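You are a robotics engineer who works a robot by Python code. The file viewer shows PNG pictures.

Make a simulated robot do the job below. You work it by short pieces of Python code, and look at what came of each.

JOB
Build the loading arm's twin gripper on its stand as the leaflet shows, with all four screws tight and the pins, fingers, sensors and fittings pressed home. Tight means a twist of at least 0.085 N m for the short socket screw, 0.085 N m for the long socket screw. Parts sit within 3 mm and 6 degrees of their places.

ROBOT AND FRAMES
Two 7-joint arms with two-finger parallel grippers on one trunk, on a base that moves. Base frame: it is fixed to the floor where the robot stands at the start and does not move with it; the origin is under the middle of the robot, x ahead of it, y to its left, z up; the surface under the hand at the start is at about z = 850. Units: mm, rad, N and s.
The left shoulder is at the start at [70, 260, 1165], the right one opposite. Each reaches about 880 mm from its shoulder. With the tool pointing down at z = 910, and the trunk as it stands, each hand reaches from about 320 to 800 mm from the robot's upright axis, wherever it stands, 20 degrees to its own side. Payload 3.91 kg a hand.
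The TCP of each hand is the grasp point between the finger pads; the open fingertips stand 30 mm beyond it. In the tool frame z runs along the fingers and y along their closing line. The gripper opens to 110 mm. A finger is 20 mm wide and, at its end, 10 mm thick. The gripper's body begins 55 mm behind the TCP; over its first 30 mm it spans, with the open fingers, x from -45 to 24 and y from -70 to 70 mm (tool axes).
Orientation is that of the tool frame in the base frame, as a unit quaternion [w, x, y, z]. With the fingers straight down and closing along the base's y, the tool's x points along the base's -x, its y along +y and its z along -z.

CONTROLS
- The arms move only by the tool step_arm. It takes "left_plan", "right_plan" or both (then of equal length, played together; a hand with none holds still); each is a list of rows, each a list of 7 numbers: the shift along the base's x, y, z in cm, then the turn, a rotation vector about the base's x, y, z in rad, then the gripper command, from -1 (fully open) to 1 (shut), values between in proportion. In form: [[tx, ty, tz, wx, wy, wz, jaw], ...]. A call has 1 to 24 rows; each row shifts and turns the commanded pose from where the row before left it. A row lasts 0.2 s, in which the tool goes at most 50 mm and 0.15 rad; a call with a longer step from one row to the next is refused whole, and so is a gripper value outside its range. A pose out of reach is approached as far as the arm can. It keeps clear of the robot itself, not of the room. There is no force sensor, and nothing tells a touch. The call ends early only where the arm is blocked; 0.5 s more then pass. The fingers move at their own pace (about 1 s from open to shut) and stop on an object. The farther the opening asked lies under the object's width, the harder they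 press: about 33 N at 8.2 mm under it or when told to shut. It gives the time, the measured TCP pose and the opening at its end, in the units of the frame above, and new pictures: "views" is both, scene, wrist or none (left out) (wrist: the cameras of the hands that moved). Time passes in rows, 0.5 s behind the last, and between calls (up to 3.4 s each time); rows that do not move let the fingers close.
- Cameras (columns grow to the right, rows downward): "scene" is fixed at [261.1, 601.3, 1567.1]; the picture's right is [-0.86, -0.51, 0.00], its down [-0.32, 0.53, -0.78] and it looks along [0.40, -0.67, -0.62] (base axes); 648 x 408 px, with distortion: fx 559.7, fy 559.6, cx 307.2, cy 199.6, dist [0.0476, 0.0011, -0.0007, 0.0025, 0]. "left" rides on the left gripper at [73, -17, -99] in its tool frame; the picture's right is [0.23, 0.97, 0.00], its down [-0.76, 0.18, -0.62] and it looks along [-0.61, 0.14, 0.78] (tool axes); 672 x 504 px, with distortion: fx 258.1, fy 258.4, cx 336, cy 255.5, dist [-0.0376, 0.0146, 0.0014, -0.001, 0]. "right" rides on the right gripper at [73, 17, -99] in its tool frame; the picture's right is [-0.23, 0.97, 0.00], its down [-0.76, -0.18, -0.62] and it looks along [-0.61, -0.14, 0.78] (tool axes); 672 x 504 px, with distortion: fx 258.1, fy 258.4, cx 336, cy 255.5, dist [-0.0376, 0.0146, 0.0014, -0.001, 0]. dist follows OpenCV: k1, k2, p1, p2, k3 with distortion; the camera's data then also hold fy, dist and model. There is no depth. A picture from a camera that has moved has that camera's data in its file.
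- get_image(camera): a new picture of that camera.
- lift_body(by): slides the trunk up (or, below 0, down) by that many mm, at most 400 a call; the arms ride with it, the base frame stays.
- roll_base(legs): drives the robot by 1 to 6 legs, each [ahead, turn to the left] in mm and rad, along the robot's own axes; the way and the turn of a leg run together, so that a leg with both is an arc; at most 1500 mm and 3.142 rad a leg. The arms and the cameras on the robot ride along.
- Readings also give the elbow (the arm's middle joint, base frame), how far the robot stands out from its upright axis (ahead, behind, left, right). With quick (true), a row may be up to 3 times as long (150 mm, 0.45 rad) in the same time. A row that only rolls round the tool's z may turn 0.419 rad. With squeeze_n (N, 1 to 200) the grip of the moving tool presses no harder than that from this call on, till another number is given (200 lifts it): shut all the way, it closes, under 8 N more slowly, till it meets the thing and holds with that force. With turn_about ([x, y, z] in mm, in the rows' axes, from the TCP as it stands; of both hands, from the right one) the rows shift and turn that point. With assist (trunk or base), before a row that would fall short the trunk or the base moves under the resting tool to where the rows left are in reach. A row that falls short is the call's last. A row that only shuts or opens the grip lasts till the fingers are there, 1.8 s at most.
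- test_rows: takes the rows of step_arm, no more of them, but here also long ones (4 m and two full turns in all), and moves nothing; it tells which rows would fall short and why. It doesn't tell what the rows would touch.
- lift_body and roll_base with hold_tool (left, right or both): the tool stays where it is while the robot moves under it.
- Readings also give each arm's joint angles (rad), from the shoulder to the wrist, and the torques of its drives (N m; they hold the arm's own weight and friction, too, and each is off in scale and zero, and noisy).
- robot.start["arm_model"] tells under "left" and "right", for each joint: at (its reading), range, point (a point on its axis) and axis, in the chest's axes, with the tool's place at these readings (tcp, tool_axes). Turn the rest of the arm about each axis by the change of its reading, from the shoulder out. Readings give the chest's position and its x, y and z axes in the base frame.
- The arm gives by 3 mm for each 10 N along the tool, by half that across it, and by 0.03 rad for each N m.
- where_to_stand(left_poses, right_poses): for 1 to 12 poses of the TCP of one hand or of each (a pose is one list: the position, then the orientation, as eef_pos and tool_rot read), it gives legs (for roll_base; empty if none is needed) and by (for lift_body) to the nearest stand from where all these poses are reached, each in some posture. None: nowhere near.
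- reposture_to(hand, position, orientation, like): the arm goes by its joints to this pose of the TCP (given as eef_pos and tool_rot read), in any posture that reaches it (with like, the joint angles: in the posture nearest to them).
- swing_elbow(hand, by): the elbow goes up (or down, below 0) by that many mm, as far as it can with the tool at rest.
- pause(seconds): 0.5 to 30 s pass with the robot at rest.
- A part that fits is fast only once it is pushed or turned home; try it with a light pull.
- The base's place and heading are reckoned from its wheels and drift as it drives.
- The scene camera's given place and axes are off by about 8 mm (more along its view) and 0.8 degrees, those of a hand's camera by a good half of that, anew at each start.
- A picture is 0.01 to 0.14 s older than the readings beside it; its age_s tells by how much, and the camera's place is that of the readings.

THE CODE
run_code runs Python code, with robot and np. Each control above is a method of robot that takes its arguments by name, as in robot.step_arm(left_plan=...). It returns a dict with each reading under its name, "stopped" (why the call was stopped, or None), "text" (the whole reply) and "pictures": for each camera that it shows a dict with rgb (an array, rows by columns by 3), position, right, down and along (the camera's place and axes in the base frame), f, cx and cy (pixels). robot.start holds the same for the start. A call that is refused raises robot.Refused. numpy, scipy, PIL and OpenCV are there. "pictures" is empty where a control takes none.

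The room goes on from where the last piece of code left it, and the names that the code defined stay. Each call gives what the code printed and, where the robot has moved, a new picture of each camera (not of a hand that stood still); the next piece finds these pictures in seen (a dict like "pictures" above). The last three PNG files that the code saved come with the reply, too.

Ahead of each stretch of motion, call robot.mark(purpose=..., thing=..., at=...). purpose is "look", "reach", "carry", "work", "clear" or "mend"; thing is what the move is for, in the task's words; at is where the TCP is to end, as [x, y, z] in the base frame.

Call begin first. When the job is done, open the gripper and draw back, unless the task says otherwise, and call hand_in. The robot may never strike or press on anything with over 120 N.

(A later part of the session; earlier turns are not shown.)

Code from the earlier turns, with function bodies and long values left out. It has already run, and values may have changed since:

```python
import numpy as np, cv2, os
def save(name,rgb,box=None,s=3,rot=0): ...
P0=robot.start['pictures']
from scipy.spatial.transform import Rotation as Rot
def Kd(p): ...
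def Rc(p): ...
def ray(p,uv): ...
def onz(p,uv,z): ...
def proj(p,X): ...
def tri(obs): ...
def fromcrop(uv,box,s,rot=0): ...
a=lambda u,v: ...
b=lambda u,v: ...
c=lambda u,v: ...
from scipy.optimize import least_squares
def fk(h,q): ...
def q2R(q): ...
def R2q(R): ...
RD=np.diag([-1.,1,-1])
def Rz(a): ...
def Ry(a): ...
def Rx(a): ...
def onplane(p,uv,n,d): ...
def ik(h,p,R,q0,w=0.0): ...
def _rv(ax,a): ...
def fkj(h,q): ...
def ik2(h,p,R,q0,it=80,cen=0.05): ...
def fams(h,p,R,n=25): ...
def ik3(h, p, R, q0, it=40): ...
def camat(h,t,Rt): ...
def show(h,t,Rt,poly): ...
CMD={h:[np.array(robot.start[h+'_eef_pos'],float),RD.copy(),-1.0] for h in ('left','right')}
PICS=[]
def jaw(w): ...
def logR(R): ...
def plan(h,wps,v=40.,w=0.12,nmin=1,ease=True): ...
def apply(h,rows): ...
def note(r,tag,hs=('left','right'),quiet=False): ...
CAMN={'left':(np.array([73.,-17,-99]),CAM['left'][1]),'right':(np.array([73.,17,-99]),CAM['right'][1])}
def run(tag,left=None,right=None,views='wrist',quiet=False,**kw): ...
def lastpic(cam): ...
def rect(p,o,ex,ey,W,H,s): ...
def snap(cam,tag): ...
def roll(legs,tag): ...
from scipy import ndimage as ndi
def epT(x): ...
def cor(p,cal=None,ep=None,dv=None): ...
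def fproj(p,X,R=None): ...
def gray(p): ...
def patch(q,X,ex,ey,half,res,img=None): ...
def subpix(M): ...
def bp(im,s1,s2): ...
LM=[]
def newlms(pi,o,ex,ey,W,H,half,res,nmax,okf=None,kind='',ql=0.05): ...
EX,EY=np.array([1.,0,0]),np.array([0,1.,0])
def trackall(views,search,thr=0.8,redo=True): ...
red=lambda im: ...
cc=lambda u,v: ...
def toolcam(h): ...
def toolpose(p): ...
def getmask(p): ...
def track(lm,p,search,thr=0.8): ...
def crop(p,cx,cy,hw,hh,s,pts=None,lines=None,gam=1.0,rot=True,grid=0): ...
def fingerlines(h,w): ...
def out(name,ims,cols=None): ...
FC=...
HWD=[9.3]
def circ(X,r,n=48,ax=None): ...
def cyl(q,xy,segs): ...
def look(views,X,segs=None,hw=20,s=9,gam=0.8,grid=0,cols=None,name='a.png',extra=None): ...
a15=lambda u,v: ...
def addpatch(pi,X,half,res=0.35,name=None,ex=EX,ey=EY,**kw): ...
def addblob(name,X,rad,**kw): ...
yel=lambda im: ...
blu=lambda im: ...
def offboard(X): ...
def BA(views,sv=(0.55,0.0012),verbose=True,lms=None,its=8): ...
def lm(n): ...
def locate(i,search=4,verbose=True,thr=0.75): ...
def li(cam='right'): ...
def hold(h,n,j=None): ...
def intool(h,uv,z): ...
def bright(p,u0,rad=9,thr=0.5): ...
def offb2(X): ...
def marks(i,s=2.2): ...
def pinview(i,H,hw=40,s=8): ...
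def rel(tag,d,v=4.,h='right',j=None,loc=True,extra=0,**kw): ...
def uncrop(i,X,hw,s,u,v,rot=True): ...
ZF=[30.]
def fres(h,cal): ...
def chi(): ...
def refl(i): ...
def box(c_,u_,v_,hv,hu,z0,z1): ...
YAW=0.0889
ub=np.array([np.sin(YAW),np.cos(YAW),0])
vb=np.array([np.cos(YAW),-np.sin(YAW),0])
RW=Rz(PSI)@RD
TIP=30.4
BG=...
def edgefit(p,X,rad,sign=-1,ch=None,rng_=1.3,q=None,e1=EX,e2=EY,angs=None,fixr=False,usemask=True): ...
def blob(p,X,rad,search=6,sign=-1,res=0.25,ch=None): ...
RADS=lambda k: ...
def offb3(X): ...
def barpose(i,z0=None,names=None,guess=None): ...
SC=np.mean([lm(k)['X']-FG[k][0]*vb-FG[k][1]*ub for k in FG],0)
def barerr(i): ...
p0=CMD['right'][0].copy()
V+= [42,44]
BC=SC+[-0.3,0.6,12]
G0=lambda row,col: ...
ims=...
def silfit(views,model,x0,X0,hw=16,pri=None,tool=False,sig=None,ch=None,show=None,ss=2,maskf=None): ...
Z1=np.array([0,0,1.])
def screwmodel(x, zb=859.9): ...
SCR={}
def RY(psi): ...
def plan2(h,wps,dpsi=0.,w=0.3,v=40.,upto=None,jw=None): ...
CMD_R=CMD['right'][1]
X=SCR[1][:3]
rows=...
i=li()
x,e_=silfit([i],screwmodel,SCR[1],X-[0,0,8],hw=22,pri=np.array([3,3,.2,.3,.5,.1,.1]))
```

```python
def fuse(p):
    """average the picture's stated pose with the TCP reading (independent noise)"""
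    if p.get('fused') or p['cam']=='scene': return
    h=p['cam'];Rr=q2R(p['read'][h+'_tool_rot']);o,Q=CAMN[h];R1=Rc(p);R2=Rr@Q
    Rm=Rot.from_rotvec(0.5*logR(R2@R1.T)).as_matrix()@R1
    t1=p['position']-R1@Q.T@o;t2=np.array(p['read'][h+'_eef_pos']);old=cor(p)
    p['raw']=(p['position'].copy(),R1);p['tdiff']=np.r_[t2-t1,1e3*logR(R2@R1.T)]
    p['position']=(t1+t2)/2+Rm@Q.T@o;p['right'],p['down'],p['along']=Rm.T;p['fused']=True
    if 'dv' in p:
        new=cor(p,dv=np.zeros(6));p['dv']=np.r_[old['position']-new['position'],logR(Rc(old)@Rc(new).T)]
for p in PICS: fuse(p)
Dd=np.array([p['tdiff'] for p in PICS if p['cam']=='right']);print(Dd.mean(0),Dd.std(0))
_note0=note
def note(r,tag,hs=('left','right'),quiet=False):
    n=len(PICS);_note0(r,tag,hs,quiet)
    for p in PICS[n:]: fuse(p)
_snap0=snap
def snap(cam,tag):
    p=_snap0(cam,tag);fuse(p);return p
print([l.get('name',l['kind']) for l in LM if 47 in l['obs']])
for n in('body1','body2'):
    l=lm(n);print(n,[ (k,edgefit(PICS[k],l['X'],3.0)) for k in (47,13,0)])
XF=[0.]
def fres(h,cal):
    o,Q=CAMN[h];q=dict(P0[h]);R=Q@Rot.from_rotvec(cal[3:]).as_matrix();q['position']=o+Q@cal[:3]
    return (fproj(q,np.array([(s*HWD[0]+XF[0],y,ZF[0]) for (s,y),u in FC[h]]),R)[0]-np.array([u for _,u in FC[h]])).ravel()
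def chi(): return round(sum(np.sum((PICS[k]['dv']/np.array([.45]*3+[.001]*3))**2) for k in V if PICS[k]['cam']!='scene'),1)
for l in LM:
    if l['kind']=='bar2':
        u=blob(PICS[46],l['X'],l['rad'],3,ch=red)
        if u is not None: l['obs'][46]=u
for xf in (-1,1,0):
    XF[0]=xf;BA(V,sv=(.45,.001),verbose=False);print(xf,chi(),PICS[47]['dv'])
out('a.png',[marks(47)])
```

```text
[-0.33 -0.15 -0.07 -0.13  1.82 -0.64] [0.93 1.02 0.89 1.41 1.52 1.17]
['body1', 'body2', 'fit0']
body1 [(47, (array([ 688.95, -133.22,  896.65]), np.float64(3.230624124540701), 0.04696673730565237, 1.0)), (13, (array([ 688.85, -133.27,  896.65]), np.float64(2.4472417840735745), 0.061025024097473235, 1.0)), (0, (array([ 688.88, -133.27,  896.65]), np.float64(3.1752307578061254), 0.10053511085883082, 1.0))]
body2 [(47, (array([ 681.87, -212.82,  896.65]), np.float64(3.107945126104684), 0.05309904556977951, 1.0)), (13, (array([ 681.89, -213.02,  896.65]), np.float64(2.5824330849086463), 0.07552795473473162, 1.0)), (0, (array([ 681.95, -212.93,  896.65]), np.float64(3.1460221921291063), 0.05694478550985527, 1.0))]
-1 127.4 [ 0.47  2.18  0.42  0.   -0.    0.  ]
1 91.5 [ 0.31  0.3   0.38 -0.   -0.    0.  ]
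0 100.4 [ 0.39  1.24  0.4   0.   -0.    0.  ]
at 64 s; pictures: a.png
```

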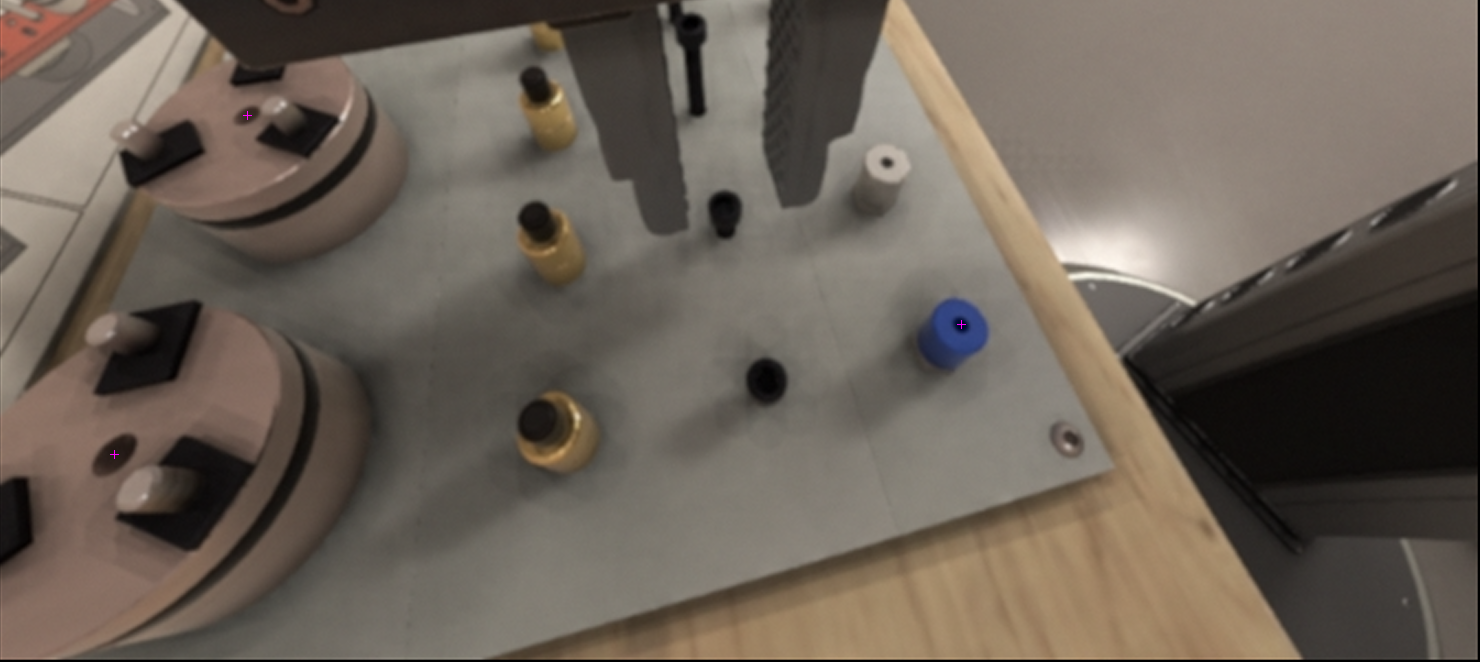

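```python
XF[0]=0.8;BA(V,sv=(.45,.001),verbose=[47])
x,e_=silfit([47,13,0,7,8,11],screwmodel,SCR[1],SCR[1][:3]-[0,0,8],hw=22,pri=np.array([3,3,3,.3,.5,.3,.3]));print(x,e_)
t,R=toolpose(PICS[47]);print(t,t-CMD['right'][0])
tg=np.r_[x[:2],x[2]-4+TIP];off=(t-CMD['right'][0])*0.4
r=run('s1b',right=plan('right',[(tg-off+[0,0,8],None,jaw(17),6),(tg-off,None,jaw(17),4)],ease=False))
i=li();t,R=locate(i);V.append(i)
x2,e_=silfit([i],screwmodel,x,x[:3]-[0,0,6],hw=22,pri=np.array([3,3,.1,.1,.1,.05,.05]),maskf=lambda p:np.ones((504,672),bool));print(x2,e_,'head in tool',R.T@(x2[:3]-t))
out('a.png',look([i],x[:3]-[0,0,4],[(2.5,860,870),(4.4,870,876)],hw=25,s=12,name=None,gam=.5)+look([i],x[:3]-[0,0,4],None,hw=25,s=12,name=None,gam=.4))
```

```text
left [ 4.38 -2.45 12.01 -4.59  4.59  0.11] sd [0.18 0.18 0.26 0.9  0.78 0.67]
right [-2.4   2.1   1.25  3.49 -2.15  1.52] sd [0.12 0.14 0.22 0.56 0.5  0.45]
scene [-3.28  8.01 -9.69 -7.7  -4.14 11.  ] sd [0.97 0.92 0.68 0.87 0.95 0.72]
{0: array([-0.33,  2.75,  4.7 ])} {'bar': 877.82, 'body': 896.45, 'wood': 849.8, 'fit': 881.84, 'fl': 895.9}
47 right s1a 3 med 0.03 max 0.04 [ 0.33  0.49  0.38  0.09 -0.36  0.24]
[ 562.76 -159.14  876.09    4.49    6.29    0.36    0.45] 0.78
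[ 562.52 -157.31  919.11] [-0.86  1.12 -0.89]
s1b right cmd [ 563.1 -159.6  902.9] d [-1.9  1.1 -0.4] dr(mrad) [2. 3. 1.] w 17.0 q [ 1.58  0.63 -2.17  2.05 -1.02 -0.25 -1.5 ] camd [-1.08  0.54 -0.53]
loc 48 s1b 1 med 0.05 max 0.05 dv [ 0.06  0.59 -0.14  0.34 -0.08 -0.16] tool [ 561.7  -158.11  902.21] -cmd [-1.4   1.48 -0.64] rot [2.29 2.   1.67]
[ 562.47 -158.87  876.41    4.42    6.22    0.35    0.48] 1.38 head in tool [-0.69  0.97 25.8 ]
at 65 s; pictures: scene, right, a.png
```

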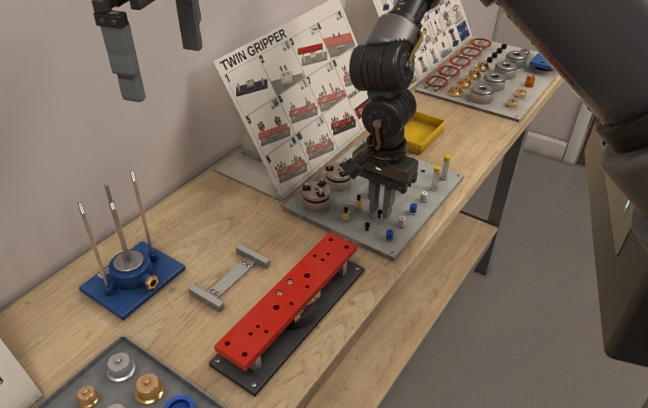

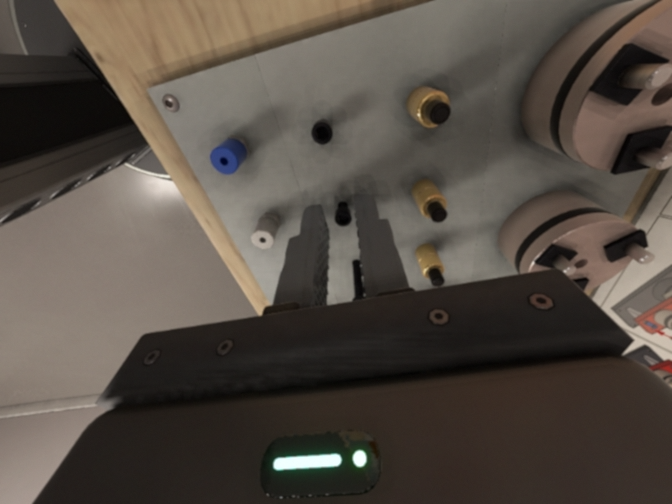

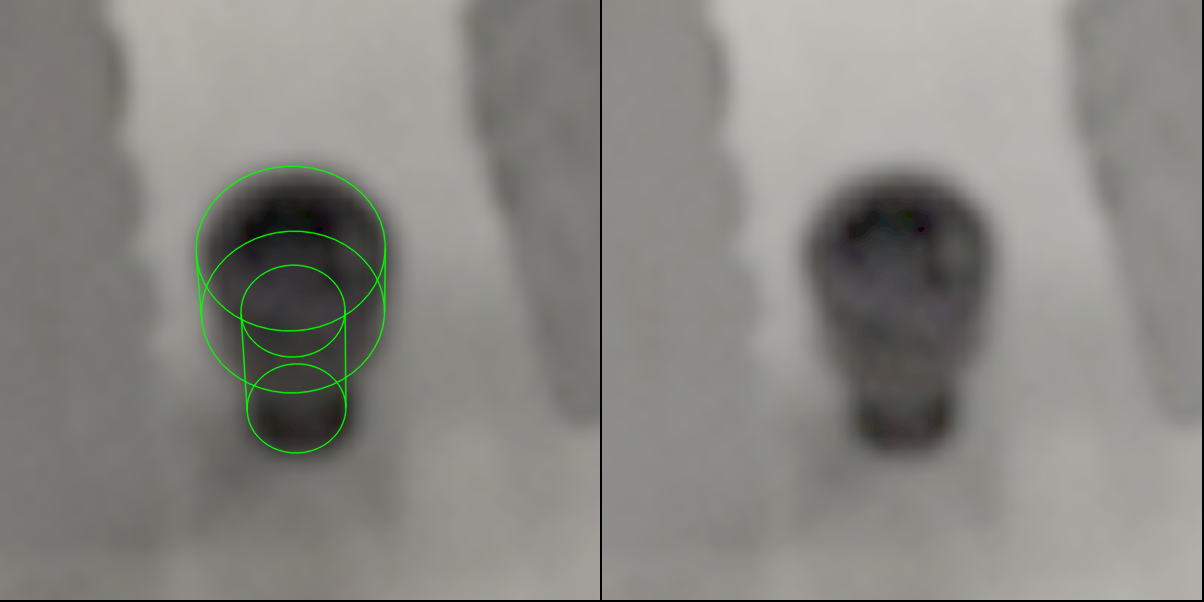

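```python
r=run('s1g',right=plan('right',[(CMD['right'][0]+[0.8,-0.6,0],None,None)],ease=False)+hold('right',1,1.0))
i=li();t,R=locate(i)
robot.mark(purpose='carry',thing='short socket screw',at=[574,144,945])
p0=CMD['right'][0].copy();H=BC+BG['kL'][0]*vb+BG['kL'][1]*ub
rows=plan2('right',[(p0+[0,0,16],None,10),(p0+[1,10,60],None,25),([565,-60,985],None),([H[0]-0.5,110,985],None),([H[0]-0.5,H[1]-1,978],None,25),([H[0]-0.5,H[1]-1,967],None,10)],1.3,w=0.15,upto=(1,5))
print(len(rows),robot.test_rows(right_plan=rows)['text'])
r=run('s1c',right=rows)
j=li();t,R=locate(j);V.append(j)
out('a.png',[crop(PICS[k],340,205,28,28,12,gam=.5) for k in (i,j)])
```

```text
s1g right cmd [ 563.9 -160.2  902.9] d [-1.2  1.  -0.6] dr(mrad) [2. 3. 1.] w 8.6 q [ 1.58  0.63 -2.17  2.04 -1.02 -0.25 -1.5 ] camd [-0.28  1.84 -1.73]
loc 49 s1g 2 med 0.16 max 0.21 dv [-0.39 -0.16  0.66 -0.4   0.44 -0.19] tool [ 562.71 -158.93  902.38] -cmd [-1.18  1.26 -0.47] rot [1.43 2.73 1.62]
14 every row is in reach
s1c right cmd [573.1 143.5 967. ] d [-1.   0.5  0.8] dr(mrad) [ 7. -2. -0.] w 8.6 q [ 1.7  -0.15 -2.08  1.48 -1.05  0.17 -2.5 ] camd [-2.35  1.34 -0.68]
loc 50 s1c 17 med 0.13 max 1.35 dv [-0.38  0.36 -0.63 -0.76  0.14  0.33] tool [571.17 144.99 966.43] -cmd [-1.92  1.46 -0.57] rot [ 5.32 -2.02  0.23]
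at 69 s; pictures: scene, right, a.png
```

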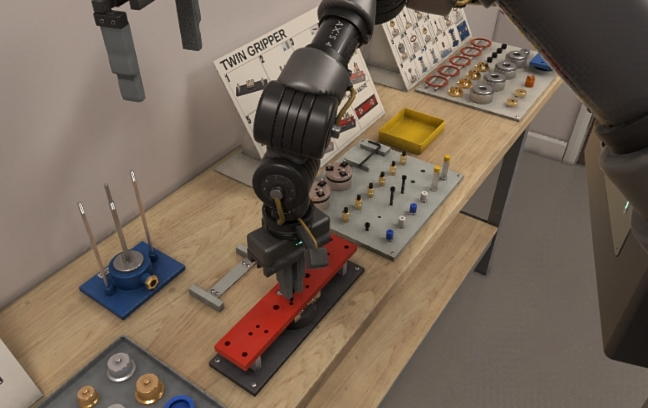

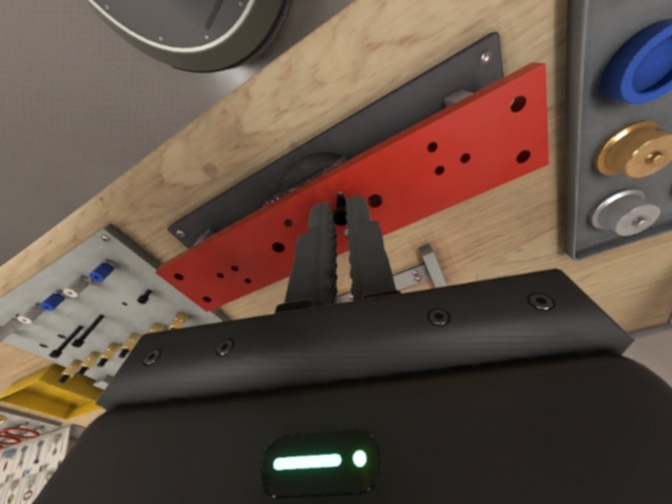

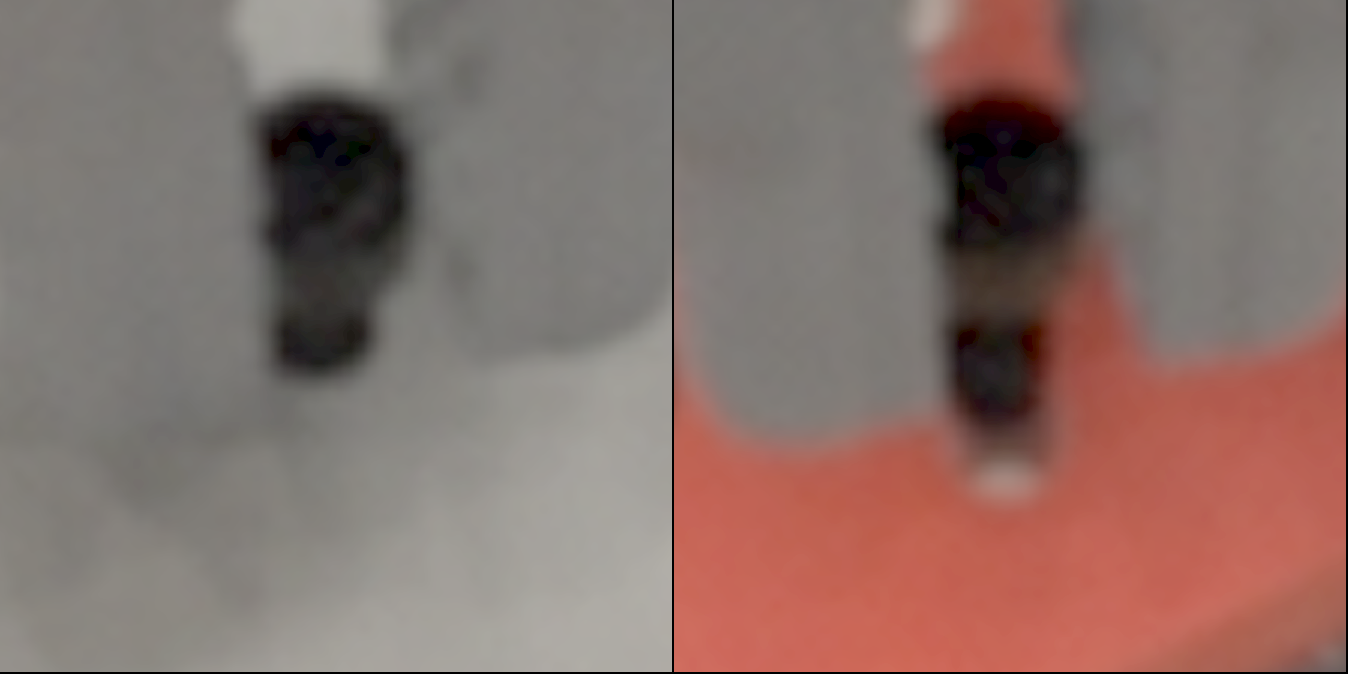

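```python
def bar2obs(i):
    for l in LM:
        if l['kind']=='bar2' and l.get('since',0)<=i<=l.get('until',1e9):
            u=blob(PICS[i],l['X'],l['rad'],3,ch=red)
            if u is not None: l['obs'][i]=u
            else: l['obs'].pop(i,None)
for l in LM:
    if l['kind']=='bar2': l['zg']='bar2'
bar2obs(50);BA(V,sv=(.45,.001),verbose=[50])
def fitbar():
    global BC,YAW,ub,vb
    ls=[l for l in LM if l['kind']=='bar2' and 'sd' in l];G=np.array([BG[l['name'][1:]] for l in ls],float);X=np.array([l['X'] for l in ls])
    s=least_squares(lambda y:(y[:2]+y[3]*(G[:,:1]*[np.cos(y[2]),-np.sin(y[2])]+G[:,1:]*[np.sin(y[2]),np.cos(y[2])])-X[:,:2]).ravel(),[586,122,.089,1],loss='soft_l1',f_scale=.1)
    BC=np.r_[s.x[:2],X[:,2].mean()];YAW=s.x[2];ub=np.array([np.sin(YAW),np.cos(YAW),0]);vb=np.array([np.cos(YAW),-np.sin(YAW),0]);print('bar',BC,YAW,'scale',s.x[3],'max',np.abs(s.fun).max().round(2),len(ls))
    for l in LM:
        if l['kind']=='bar2' and 'sd' not in l: l['X']=hole(l['name'][1:])
def hole(k): return BC+BG[k][0]*vb+BG[k][1]*ub
fitbar()
tc=toolcam('right');print(onplane(tc,fromcrop((998-674,428),(312,177,368,233),12,2),EX,2.3),onplane(tc,fromcrop((1002-674,97),(312,177,368,233),12,2),Z1,26.3))
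t,R=toolpose(PICS[50]);H=hole('kL');tip=t+R@[0,0,48];print(tip,H,CMD['right'][0])
off=t-CMD['right'][0];tg=H-R@[0,0,48]
r=run('s1d',right=plan('right',[(tg-0.6*off+[0,0,5],None,None,4),(tg-0.6*off+[0,0,2],None,None,3)],ease=False))
i=li();t,R=locate(i);print(t+R@[0,0,48]-H)
def scrview(i,H,zt=26.3,L=21.7,hw=24,s=14):
    t,R=toolpose(PICS[i]);ex_=[circ(H,3.05),circ(t+R@[0,0,zt],4.25),circ(t+R@[0,0,zt+L],2.4)]
    return look([i],t+R@[0,0,38],None,hw=hw,s=s,name=None,extra=ex_,gam=.5)+look([i],t+R@[0,0,38],None,hw=hw,s=s,name=None,gam=.5)
out('a.png',scrview(i,H))
```

```text
left [ 4.38 -2.43 11.98 -4.49  4.53  0.19] sd [0.18 0.18 0.26 0.88 0.77 0.67]
right [-2.43  2.07  1.14  3.39 -2.16  1.61] sd [0.11 0.14 0.2  0.53 0.48 0.44]
scene [-3.45  7.71 -9.57 -7.84 -3.9  10.97] sd [0.94 0.91 0.65 0.87 0.93 0.7 ]
{0: array([-0.26,  2.66,  4.69])} {'bar': 877.96, 'body': 896.56, 'wood': 849.96, 'fit': 881.89, 'fl': 896.05, 'bar2': 907.86}
50 right s1c 21 med 0.11 max 0.58 [-0.33  0.11 -0.42 -0.16 -0.05  0.44]
bar [585.44 121.44 907.86] 0.08993993156490593 scale 0.9993783295305831 max 0.03 4
[ 2.3   0.7  48.03] [-4.02 -1.24 26.3 ]
[571.41 144.92 918.63] [573.38 143.61 907.86] [573.09 143.52 967.  ]
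s1d right cmd [574.3 142.7 958.1] d [-2.9 -0.3 -2.5] dr(mrad) [ 5. -3. -0.] w 8.6 q [ 1.68 -0.15 -2.09  1.47 -1.04  0.16 -2.51] camd [-0.49  0.13 -0.36]
loc 51 s1d 19 med 0.10 max 0.72 dv [-0.09 -0.27 -0.08  0.9  -0.07 -0.24] tool [572.62 142.53 956.57] -cmd [-1.71 -0.2  -1.51] rot [ 4.6  -2.83 -0.86]
[-0.57 -1.03  0.71]
at 70 s; pictures: scene, right, a.png
```

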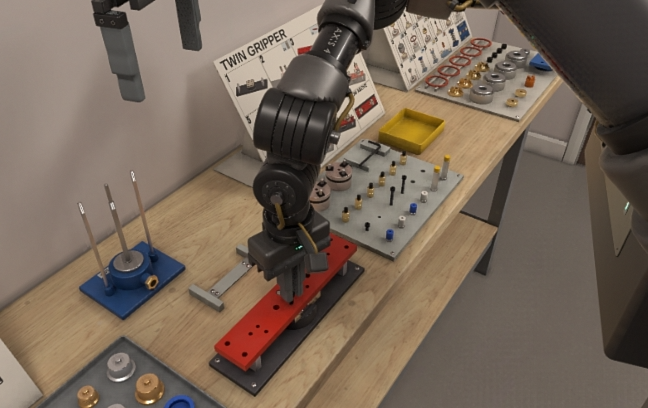

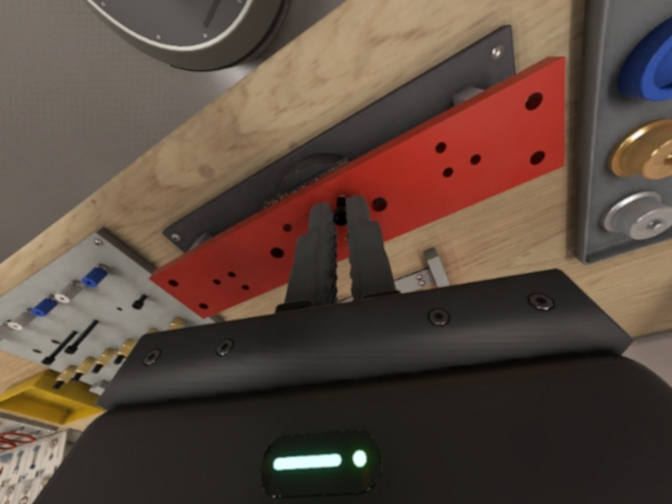

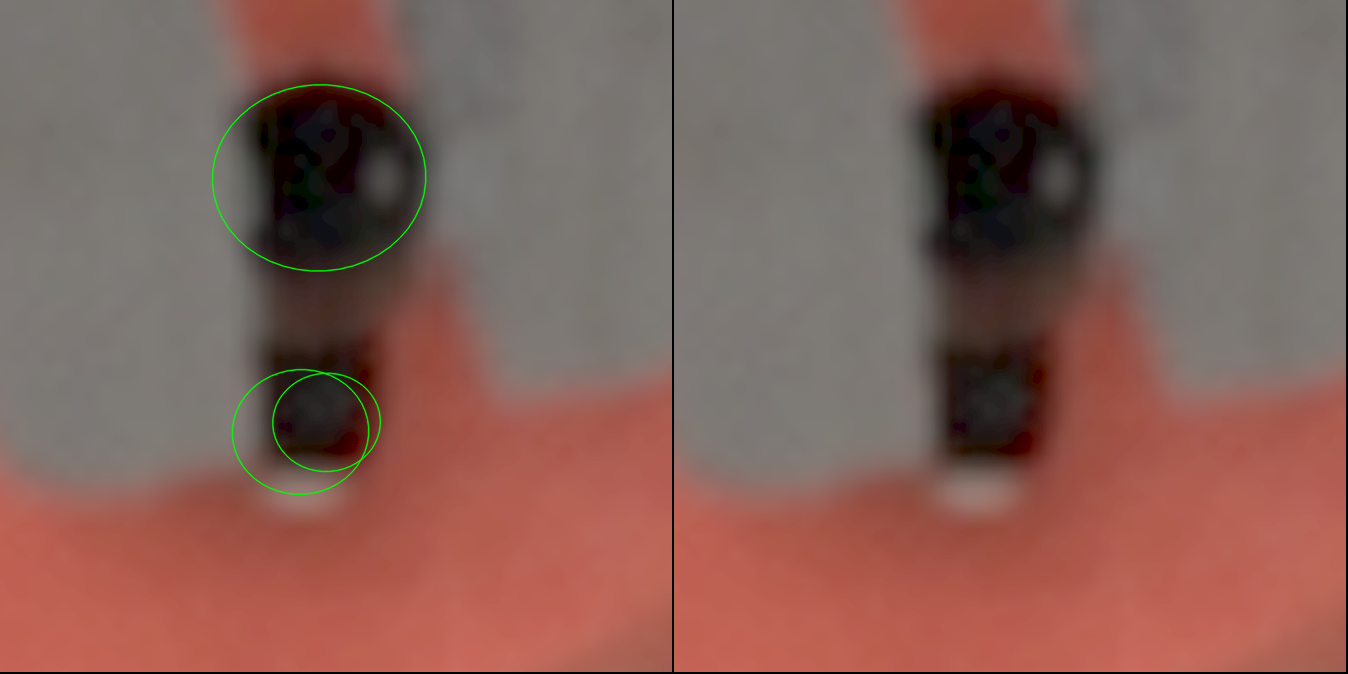

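```python
r=rel('s1e',[0.5,0.8,0],v=2);i=li();t,R=toolpose(PICS[i]);er=t+R@[0,0.3,48]-H;print(er)
if np.linalg.norm(er[:2])<0.5:
    r=rel('s1f',[-er[0]/2,-er[1]/2,-7],v=2.5);i=li();t,R=toolpose(PICS[i]);print(t+R@[0,0.3,48]-H)
out('a.png',scrview(i,H))
```

```text
s1e right cmd [574.8 143.5 958.1] d [-2.2 -0.  -1. ] dr(mrad) [ 5. -3. -0.] w 8.6 q [ 1.68 -0.15 -2.09  1.46 -1.04  0.16 -2.51] camd [-1.29  0.53 -0.56]
loc 52 s1e 19 med 0.13 max 0.73 dv [ 0.28 -0.32 -0.05  0.59 -0.38  0.08] tool [573.43 143.72 957.2 ] -cmd [-1.4   0.19 -0.87] rot [ 5.41 -2.67 -0.74]
  torques [22.99, 4.15, 6.27, -1.88, 0.15, -0.01, -0.18] chest z 1306.7
[0.34 0.48 1.35]
at 71 s; pictures: scene, a.png
```

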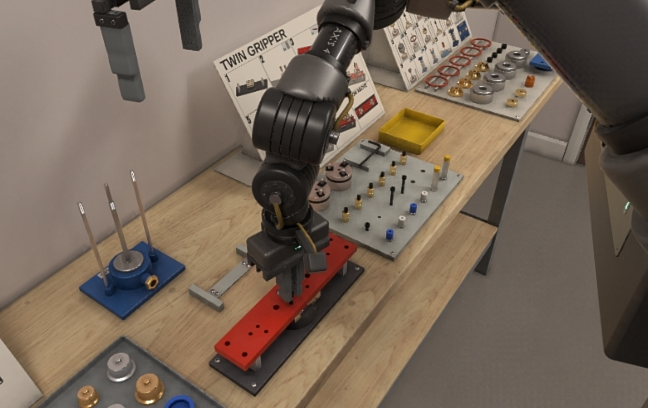

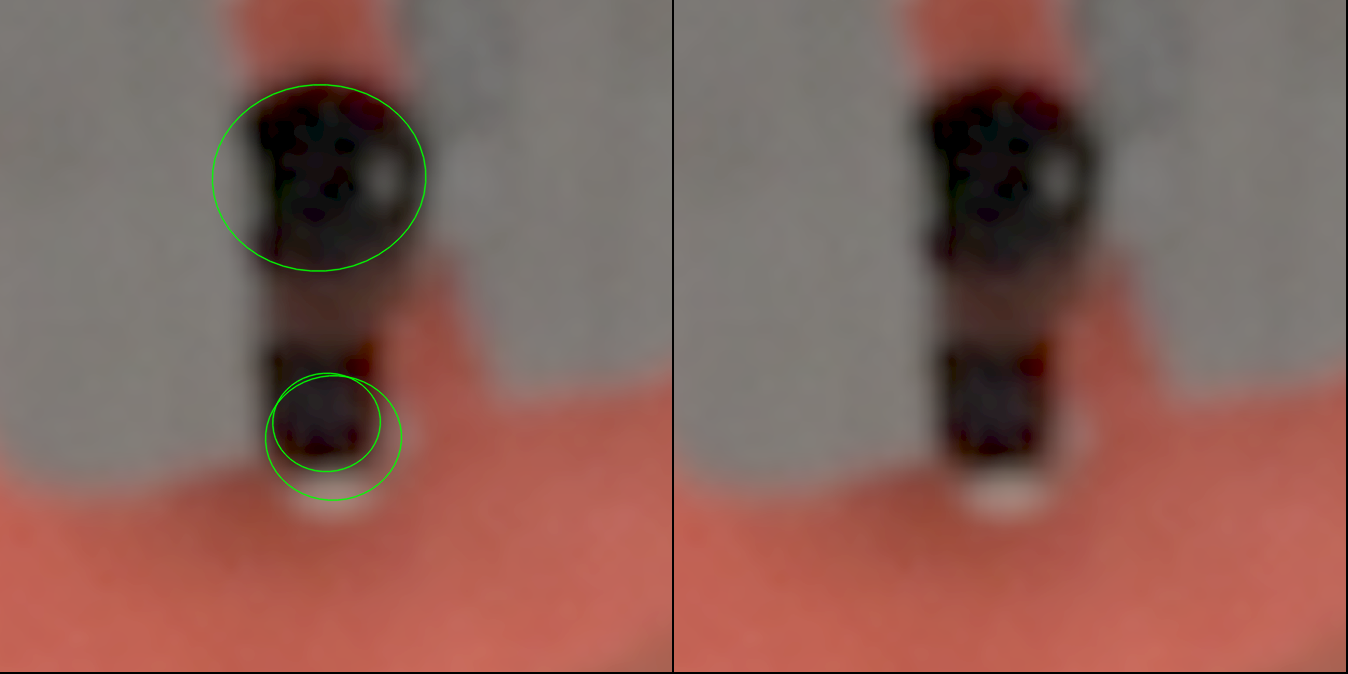

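```python
p0=CMD['right'][0].copy()
r=run('s1f',right=plan('right',[(p0+[-0.35,-0.45,-0.5],None,None,0.8),(p0+[-0.35,-0.45,-6.5],None,None,2)],ease=False))
i=li();t,R=locate(i);er=t+R@[0,0.3,48]-H;print(er)
if er[2]<-4:
    r=rel('s1h',[0,0,-9],v=3);i=li();t,R=toolpose(PICS[i]);print(t+R@[0,0.3,48]-H)
out('a.png',scrview(i,H))
```

```text
s1f right cmd [574.5 143.1 951.6] d [-1.4  0.4 -0.5] dr(mrad) [ 5. -3. -0.] w 8.6 q [ 1.67 -0.15 -2.1   1.45 -1.04  0.15 -2.51] camd [-1.44  1.18 -0.06]
loc 53 s1f 18 med 0.13 max 0.94 dv [ 0.27 -0.53 -0.31  0.41 -0.33 -0.1 ] tool [573.46 143.54 951.  ] -cmd [-1.01  0.46 -0.58] rot [ 5.05 -3.3  -1.23]
[ 0.4   0.28 -4.86]
s1h right cmd [574.5 143.1 942.6] d [-1.4 -1.6  1.9] dr(mrad) [ 8. -6. -2.] w 8.6 q [ 1.66 -0.15 -2.11  1.45 -1.03  0.14 -2.52] camd [-2.04 -1.32  1.44]
loc 54 s1h 18 med 0.10 max 0.81 dv [ 0.06  1.13 -0.01  0.31 -0.06  0.83] tool [573.16 143.18 944.29] -cmd [-1.32  0.09  1.71] rot [ 8.28 -6.15 -0.82]
  torques [19.92, 4.27, 5.12, -0.01, -0.32, 0.68, -0.19] chest z 1306.4
[  0.23   0.07 -11.56]
at 73 s; pictures: scene, right, a.png
```

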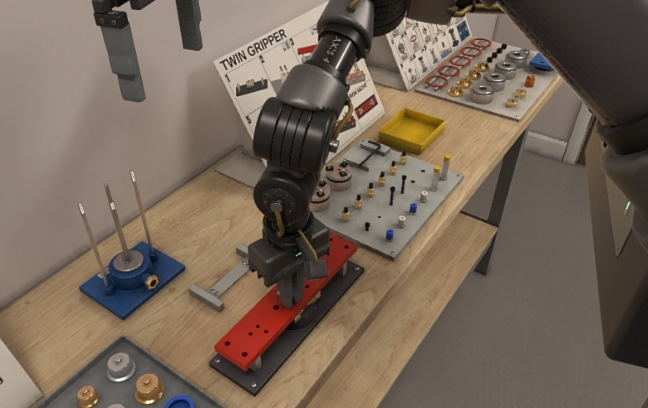

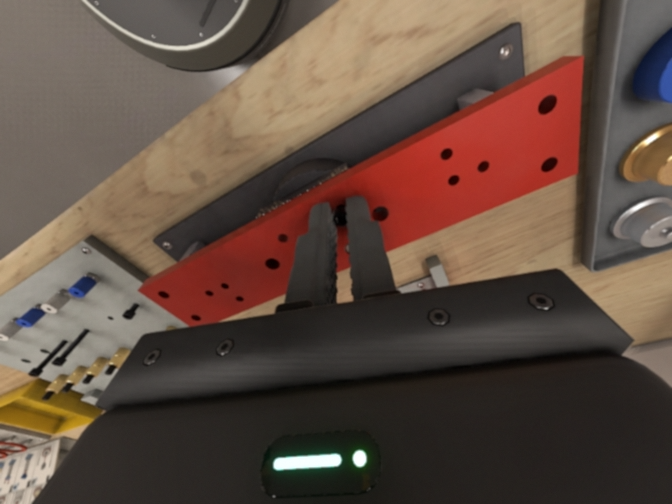

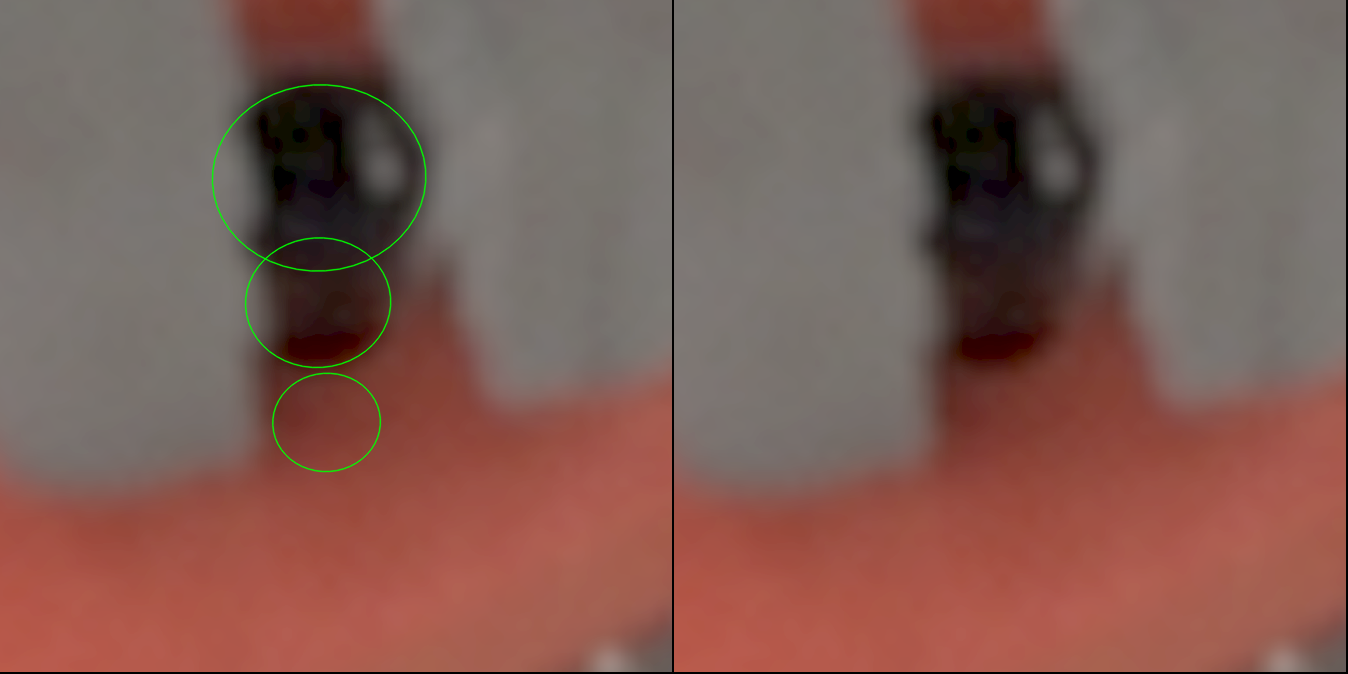

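```python
def rollrows(h,ang,j=None,step=0.41,dz=0.):
    """ang>0: clockwise seen from above"""
    n=int(np.ceil(abs(ang)/step-1e-9));ax=CMD[h][1][:,2]
    return [[0.,0.,dz/n/10]+[float(x) for x in ax*ang/n]+[CMD[h][2] if j is None else j]]*n
print(CMD['right'][1][:,2])
robot.mark(purpose='work',thing='short socket screw',at=[573,143,940])
rows=rollrows('right',5.3);print(robot.test_rows(right_plan=rows)['text'])
r=run('s1t1',right=rows);i=li();t,R=locate(i);print(t+R@[0,0.3,48]-H,r['right_joint torques'])
out('a.png',scrview(i,H))
```

```text
[ 0. -0. -1.]
every row is in reach
s1t1 right cmd [574.5 143.1 942.6] d [-1.7 -0.1  0.5] dr(mrad) [-1.  2.  1.] w 8.6 q [ 1.53 -0.11 -1.89  1.38 -1.26  0.02  2.67] camd [-0.42  1.12  0.41]
loc 55 s1t1 16 med 0.12 max 0.63 dv [-0.3  -0.62  0.26  0.43 -0.95  0.43] tool [573.3  142.93 943.41] -cmd [-1.18 -0.15  0.83] rot [-0.73 -0.69  0.25]
[ -0.17  -0.64 -12.45] [20.42, 1.58, 6.81, 0.96, 0.44, 0.69, -0.13]
at 76 s; pictures: scene, right, a.png
```

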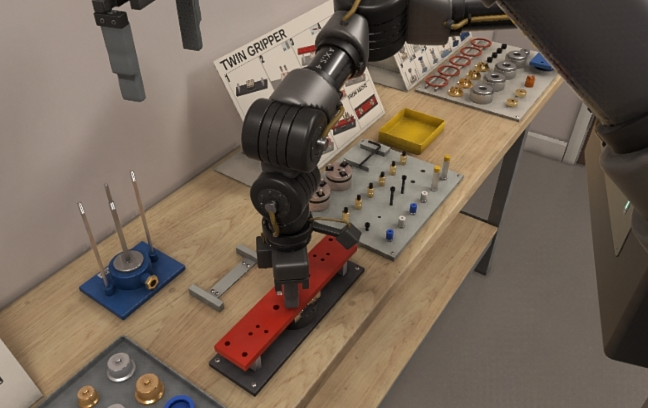

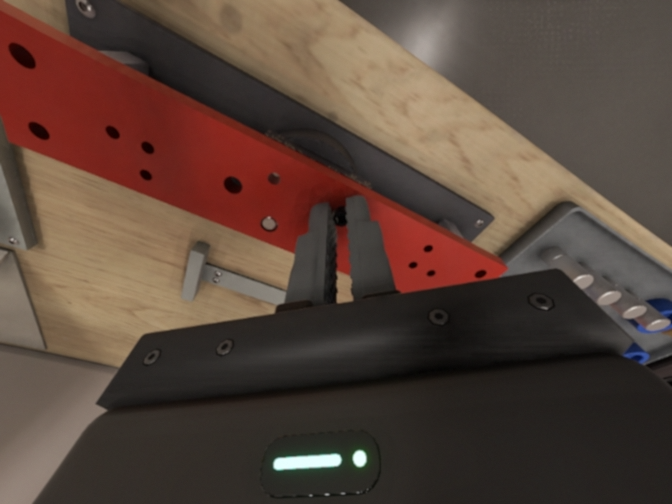

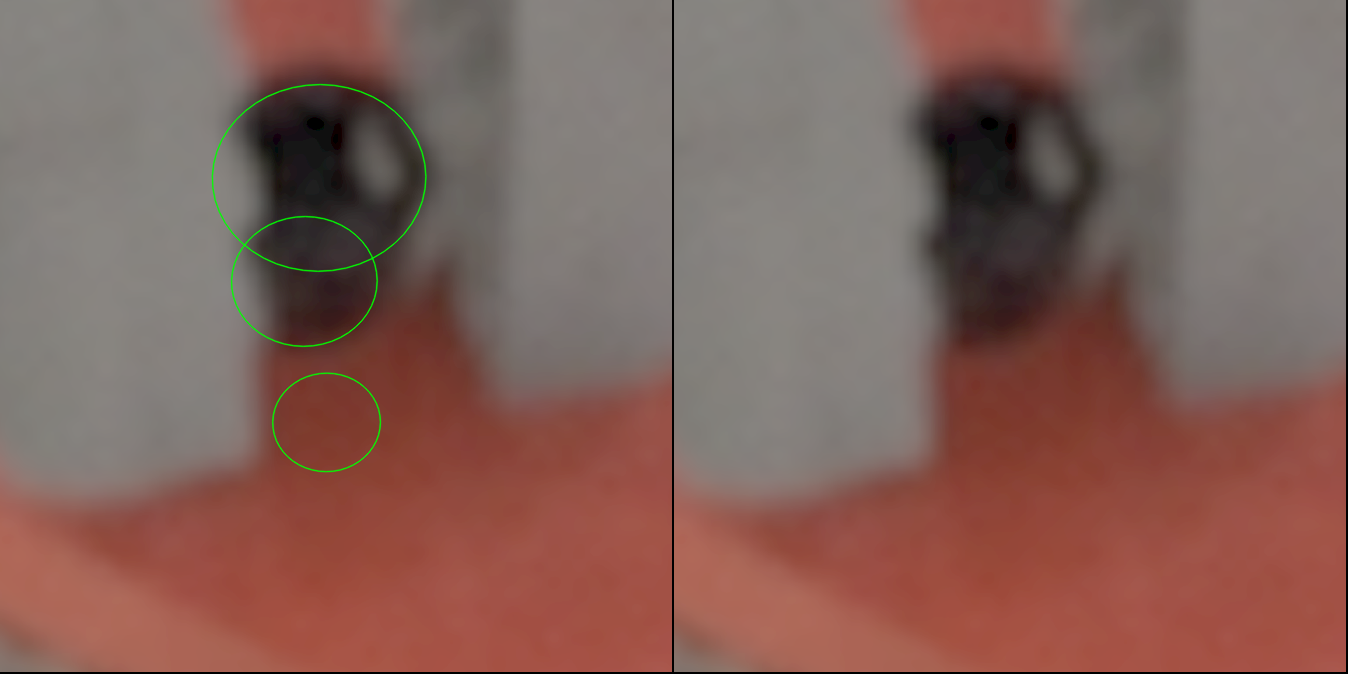

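```python
def headfit(i,H,z0,zb,free=False,hw=20,r_=4.3,hh=5.2):
    if free:
        md=lambda x:[(np.r_[x[1:3],zb],np.r_[x[1:3],x[0]-hh],2.9),(np.r_[x[1:3],x[0]-hh],np.r_[x[1:3],x[0]],r_)];x0=[z0,H[0],H[1]];pri=np.array([3,.3,.3])
    else:
        md=lambda x:[(np.r_[H[:2],zb],np.r_[H[:2],x[0]-hh],2.9),(np.r_[H[:2],x[0]-hh],np.r_[H[:2],x[0]],r_)];x0=[z0];pri=np.array([3.])
    return silfit(i if isinstance(i,list) else [i],md,np.array(x0,float),np.r_[H[:2],z0-3],hw=hw,pri=pri,ch=red,maskf=lambda p:ndi.binary_dilation(getmask(p),iterations=4))
r=run('s1b1',right=hold('right',1,jaw(20))+rollrows('right',-5.4,jaw(20),dz=0.6));i=li();t,R=locate(i);V.append(i)
print(headfit(i,H,917,BC[2]),headfit(i,H,917,BC[2],True))
out('a.png',look([i],H+[0,0,6],[(3,BC[2],912),(4.25,912,917.1)],hw=24,s=14,name=None,gam=.5)+look([i],H+[0,0,6],None,hw=24,s=14,name=None,gam=.5))
```

```text
s1b1 right cmd [574.5 143.1 943.2] d [-0.1 -0.7 -1.8] dr(mrad) [ 1. -3.  3.] w 20.5 q [ 1.72 -0.2  -2.24  1.46 -0.89  0.21 -2.55] camd [-0.71 -0.48 -1.57]
loc 56 s1b1 17 med 0.15 max 1.03 dv [-0.09  0.43  0.43  1.34  0.09  0.57] tool [574.31 143.34 942.01] -cmd [-0.16  0.26 -1.17] rot [ 2.95 -3.66  4.1 ]
(array([918.13]), np.float64(3.85)) (array([917.78, 573.52, 143.16]), np.float64(3.1))
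at 80 s; pictures: scene, right, a.png
```

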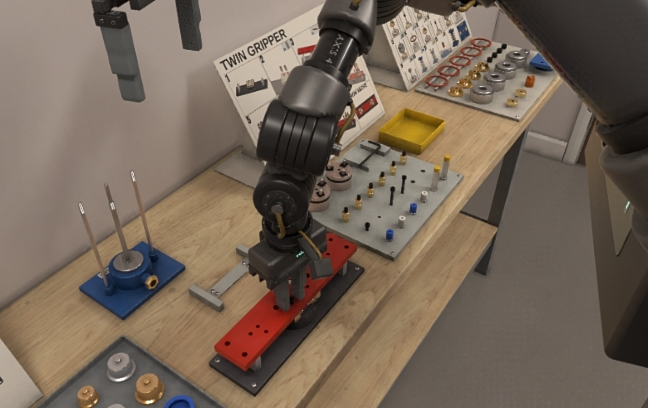

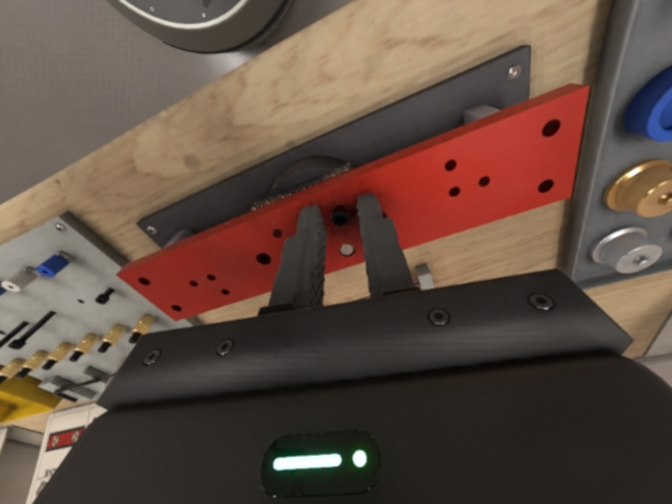

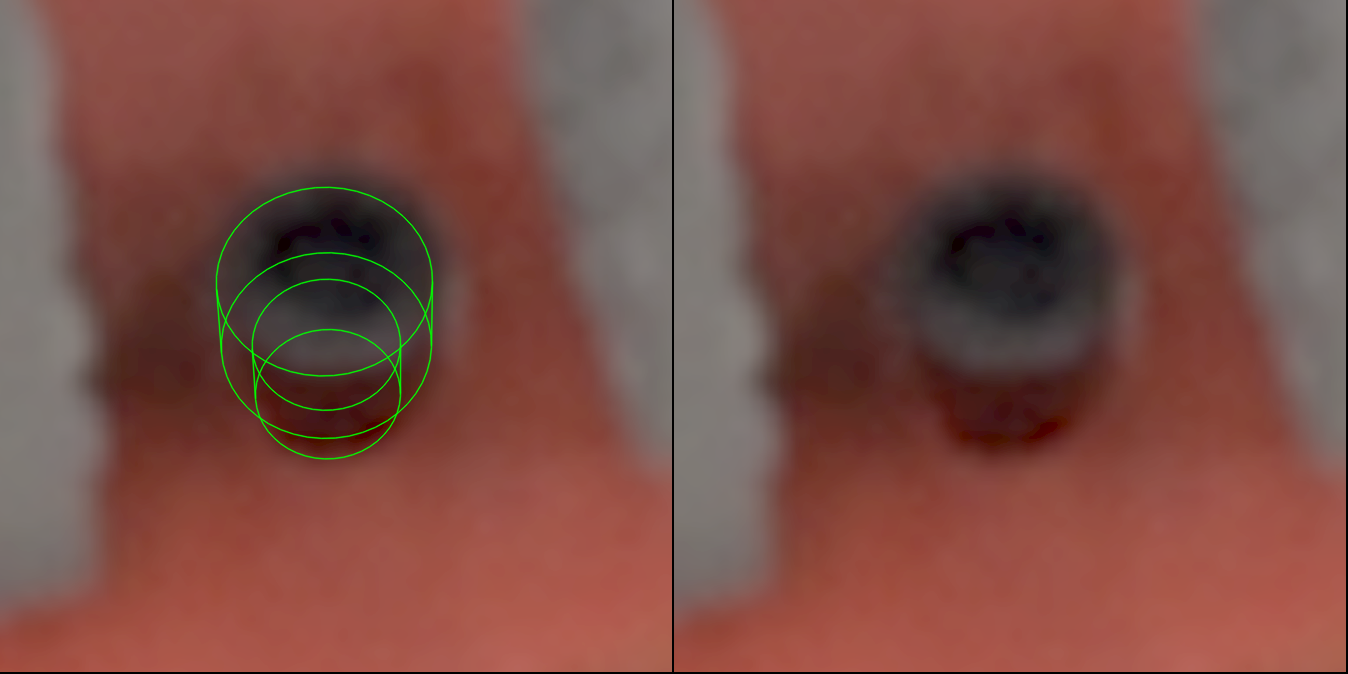

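```python
def stroke(tag,ang=5.4,dz=-0.7,dxy=(0,0),h='right'):
    pre=[[dxy[0]/10,dxy[1]/10,0,0,0,0,CMD[h][2]]] if any(dxy) else []
    r=run(tag+'c',**{h:pre+hold(h,1,1.0)},quiet=True);i=li(h);t0,R0=locate(i,verbose=False);tq0=r[h+'_joint torques'][6]
    r=run(tag+'t',**{h:rollrows(h,ang,1.0,dz=dz)},quiet=True);j=li(h);t1,R1=locate(j,verbose=False)
    print(tag,'z %.2f -> %.2f adv %.2f'%(t0[2],t1[2],t0[2]-t1[2]),'xy',t0[:2],t1[:2],'dev',t1-CMD[h][0],'yaw lag %.1f'%(1e3*logR(R1@CMD[h][1].T)[2]),'tq7',tq0,r[h+'_joint torques'][6],'w',r[h+'_width'],'j7',r[h+'_joint angles'][6])
    return t0[2]-t1[2],i,j
def back(tag,H,z0,ang=5.4,dz=0.,h='right',w=20):
    r=run(tag+'b',**{h:hold(h,1,jaw(w))+rollrows(h,-ang,jaw(w),dz=dz)},quiet=True);i=li(h);t,R=locate(i,verbose=False)
    x,e_=headfit(i,H,z0,H[2],True);print(tag,'open: tool',t,'head',x,e_,'tq7',r[h+'_joint torques'][6],'j7',r[h+'_joint angles'][6]);return x,t,i
adv,i,j=stroke('s1_2',dxy=(-0.4,0))
x,t,k=back('s1_2',H,917)
adv,i,j=stroke('s1_3')
x,t,k2=back('s1_3',H,916.3)
out('a.png',look([56,k,k2],H+[0,0,6],None,hw=20,s=11,name=None,gam=.5))
```

```text
s1_2 z 941.63 -> 940.91 adv 0.71 xy [573.98 143.1 ] [574.03 143.31] dev [-0.05  0.23 -1.56] yaw lag -3.1 tq7 -0.13 -0.15 w 8.5 j7 2.663
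s1_2 open: tool [573.67 142.93 941.64] head [916.84 573.51 143.19] 3.17 tq7 -0.2 j7 -2.571
s1_3 z 942.55 -> 941.86 adv 0.69 xy [573.99 142.94] [574.02 143.29] dev [-0.05  0.21  0.08] yaw lag 1.6 tq7 -0.13 -0.15 w 8.7 j7 2.653
s1_3 open: tool [573.53 142.88 942.75] head [916.19 573.54 143.22] 2.93 tq7 -0.21 j7 -2.555
at 96 s; pictures: scene, a.png
```

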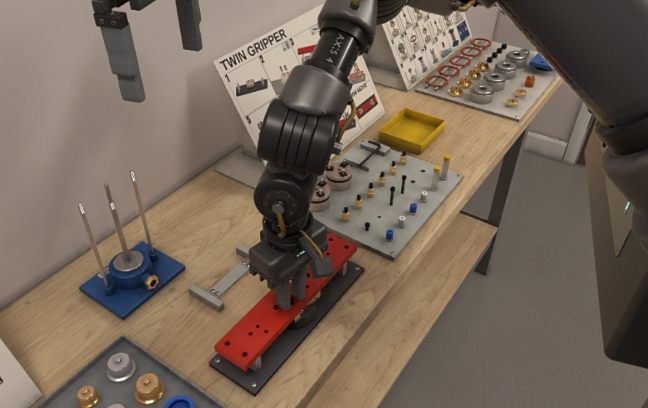

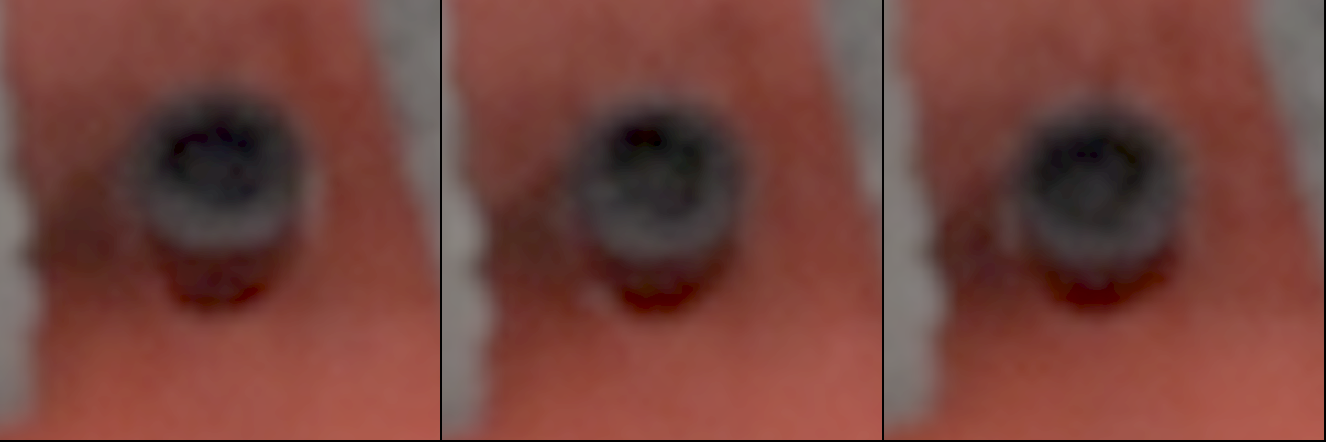

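```python
def stroke(tag,ang=5.4,dz=-0.7,pre=None,h='right'):
    pre=[[pre[0]/10,pre[1]/10,pre[2]/10,0,0,0,CMD[h][2]]] if pre is not None and np.linalg.norm(pre)>0.45 else []
    r=run(tag+'c',**{h:pre+hold(h,1,1.0)},quiet=True);i=li(h);t0,R0=locate(i,verbose=False);tq0=r[h+'_joint torques'][6]
    r=run(tag+'t',**{h:rollrows(h,ang,1.0,dz=dz)},quiet=True);j=li(h);t1,R1=locate(j,verbose=False)
    print(tag,'z %.2f -> %.2f adv %.2f'%(t0[2],t1[2],t0[2]-t1[2]),'xy',t0[:2],t1[:2],'dev',t1-CMD[h][0],'yaw lag %.1f'%(1e3*logR(R1@CMD[h][1].T)[2]),'tq7',tq0,r[h+'_joint torques'][6],'w',r[h+'_width'],'j7',r[h+'_joint angles'][6])
    return t0[2]-t1[2],i,j
zh=916.2
for n in range(4,9):
    adv,i,j=stroke('s1_%d'%n,pre=np.array([0,0,max(zh+26.0,939.4)-t[2]]));zh-=adv
    if adv<0.5 or zh<913.2: break
    x,t,k=back('s1_%d'%n,H,zh,dz=-0.3)
print(zh)
out('a.png',look([k,j],H+[0,0,6],None,hw=20,s=11,name=None,gam=.5))
```

```text
s1_4 z 941.09 -> 940.43 adv 0.66 xy [573.23 143.29] [573.56 142.99] dev [-0.52 -0.09 -0.09] yaw lag 1.0 tq7 -0.19 -0.11 w 8.8 j7 2.663
s1_4 open: tool [573.79 143.17 941.85] head [915.75 573.33 143.36] 2.98 tq7 -0.14 j7 -2.571
s1_5 z 941.76 -> 941.20 adv 0.56 xy [573.15 143.29] [573.25 142.88] dev [-0.83 -0.2   1.68] yaw lag 2.2 tq7 -0.14 -0.25 w 8.8 j7 2.655
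s1_5 open: tool [572.79 142.84 942.07] head [915.75 572.82 143.43] 2.19 tq7 -0.15 j7 -2.562
s1_6 z 940.89 -> 940.54 adv 0.35 xy [573.41 143.23] [573.81 143.22] dev [-0.27  0.13  3.11] yaw lag 1.5 tq7 -0.16 -0.33 w 7.9 j7 2.662
914.6280193975642
at 116 s; pictures: scene, right, a.png
```

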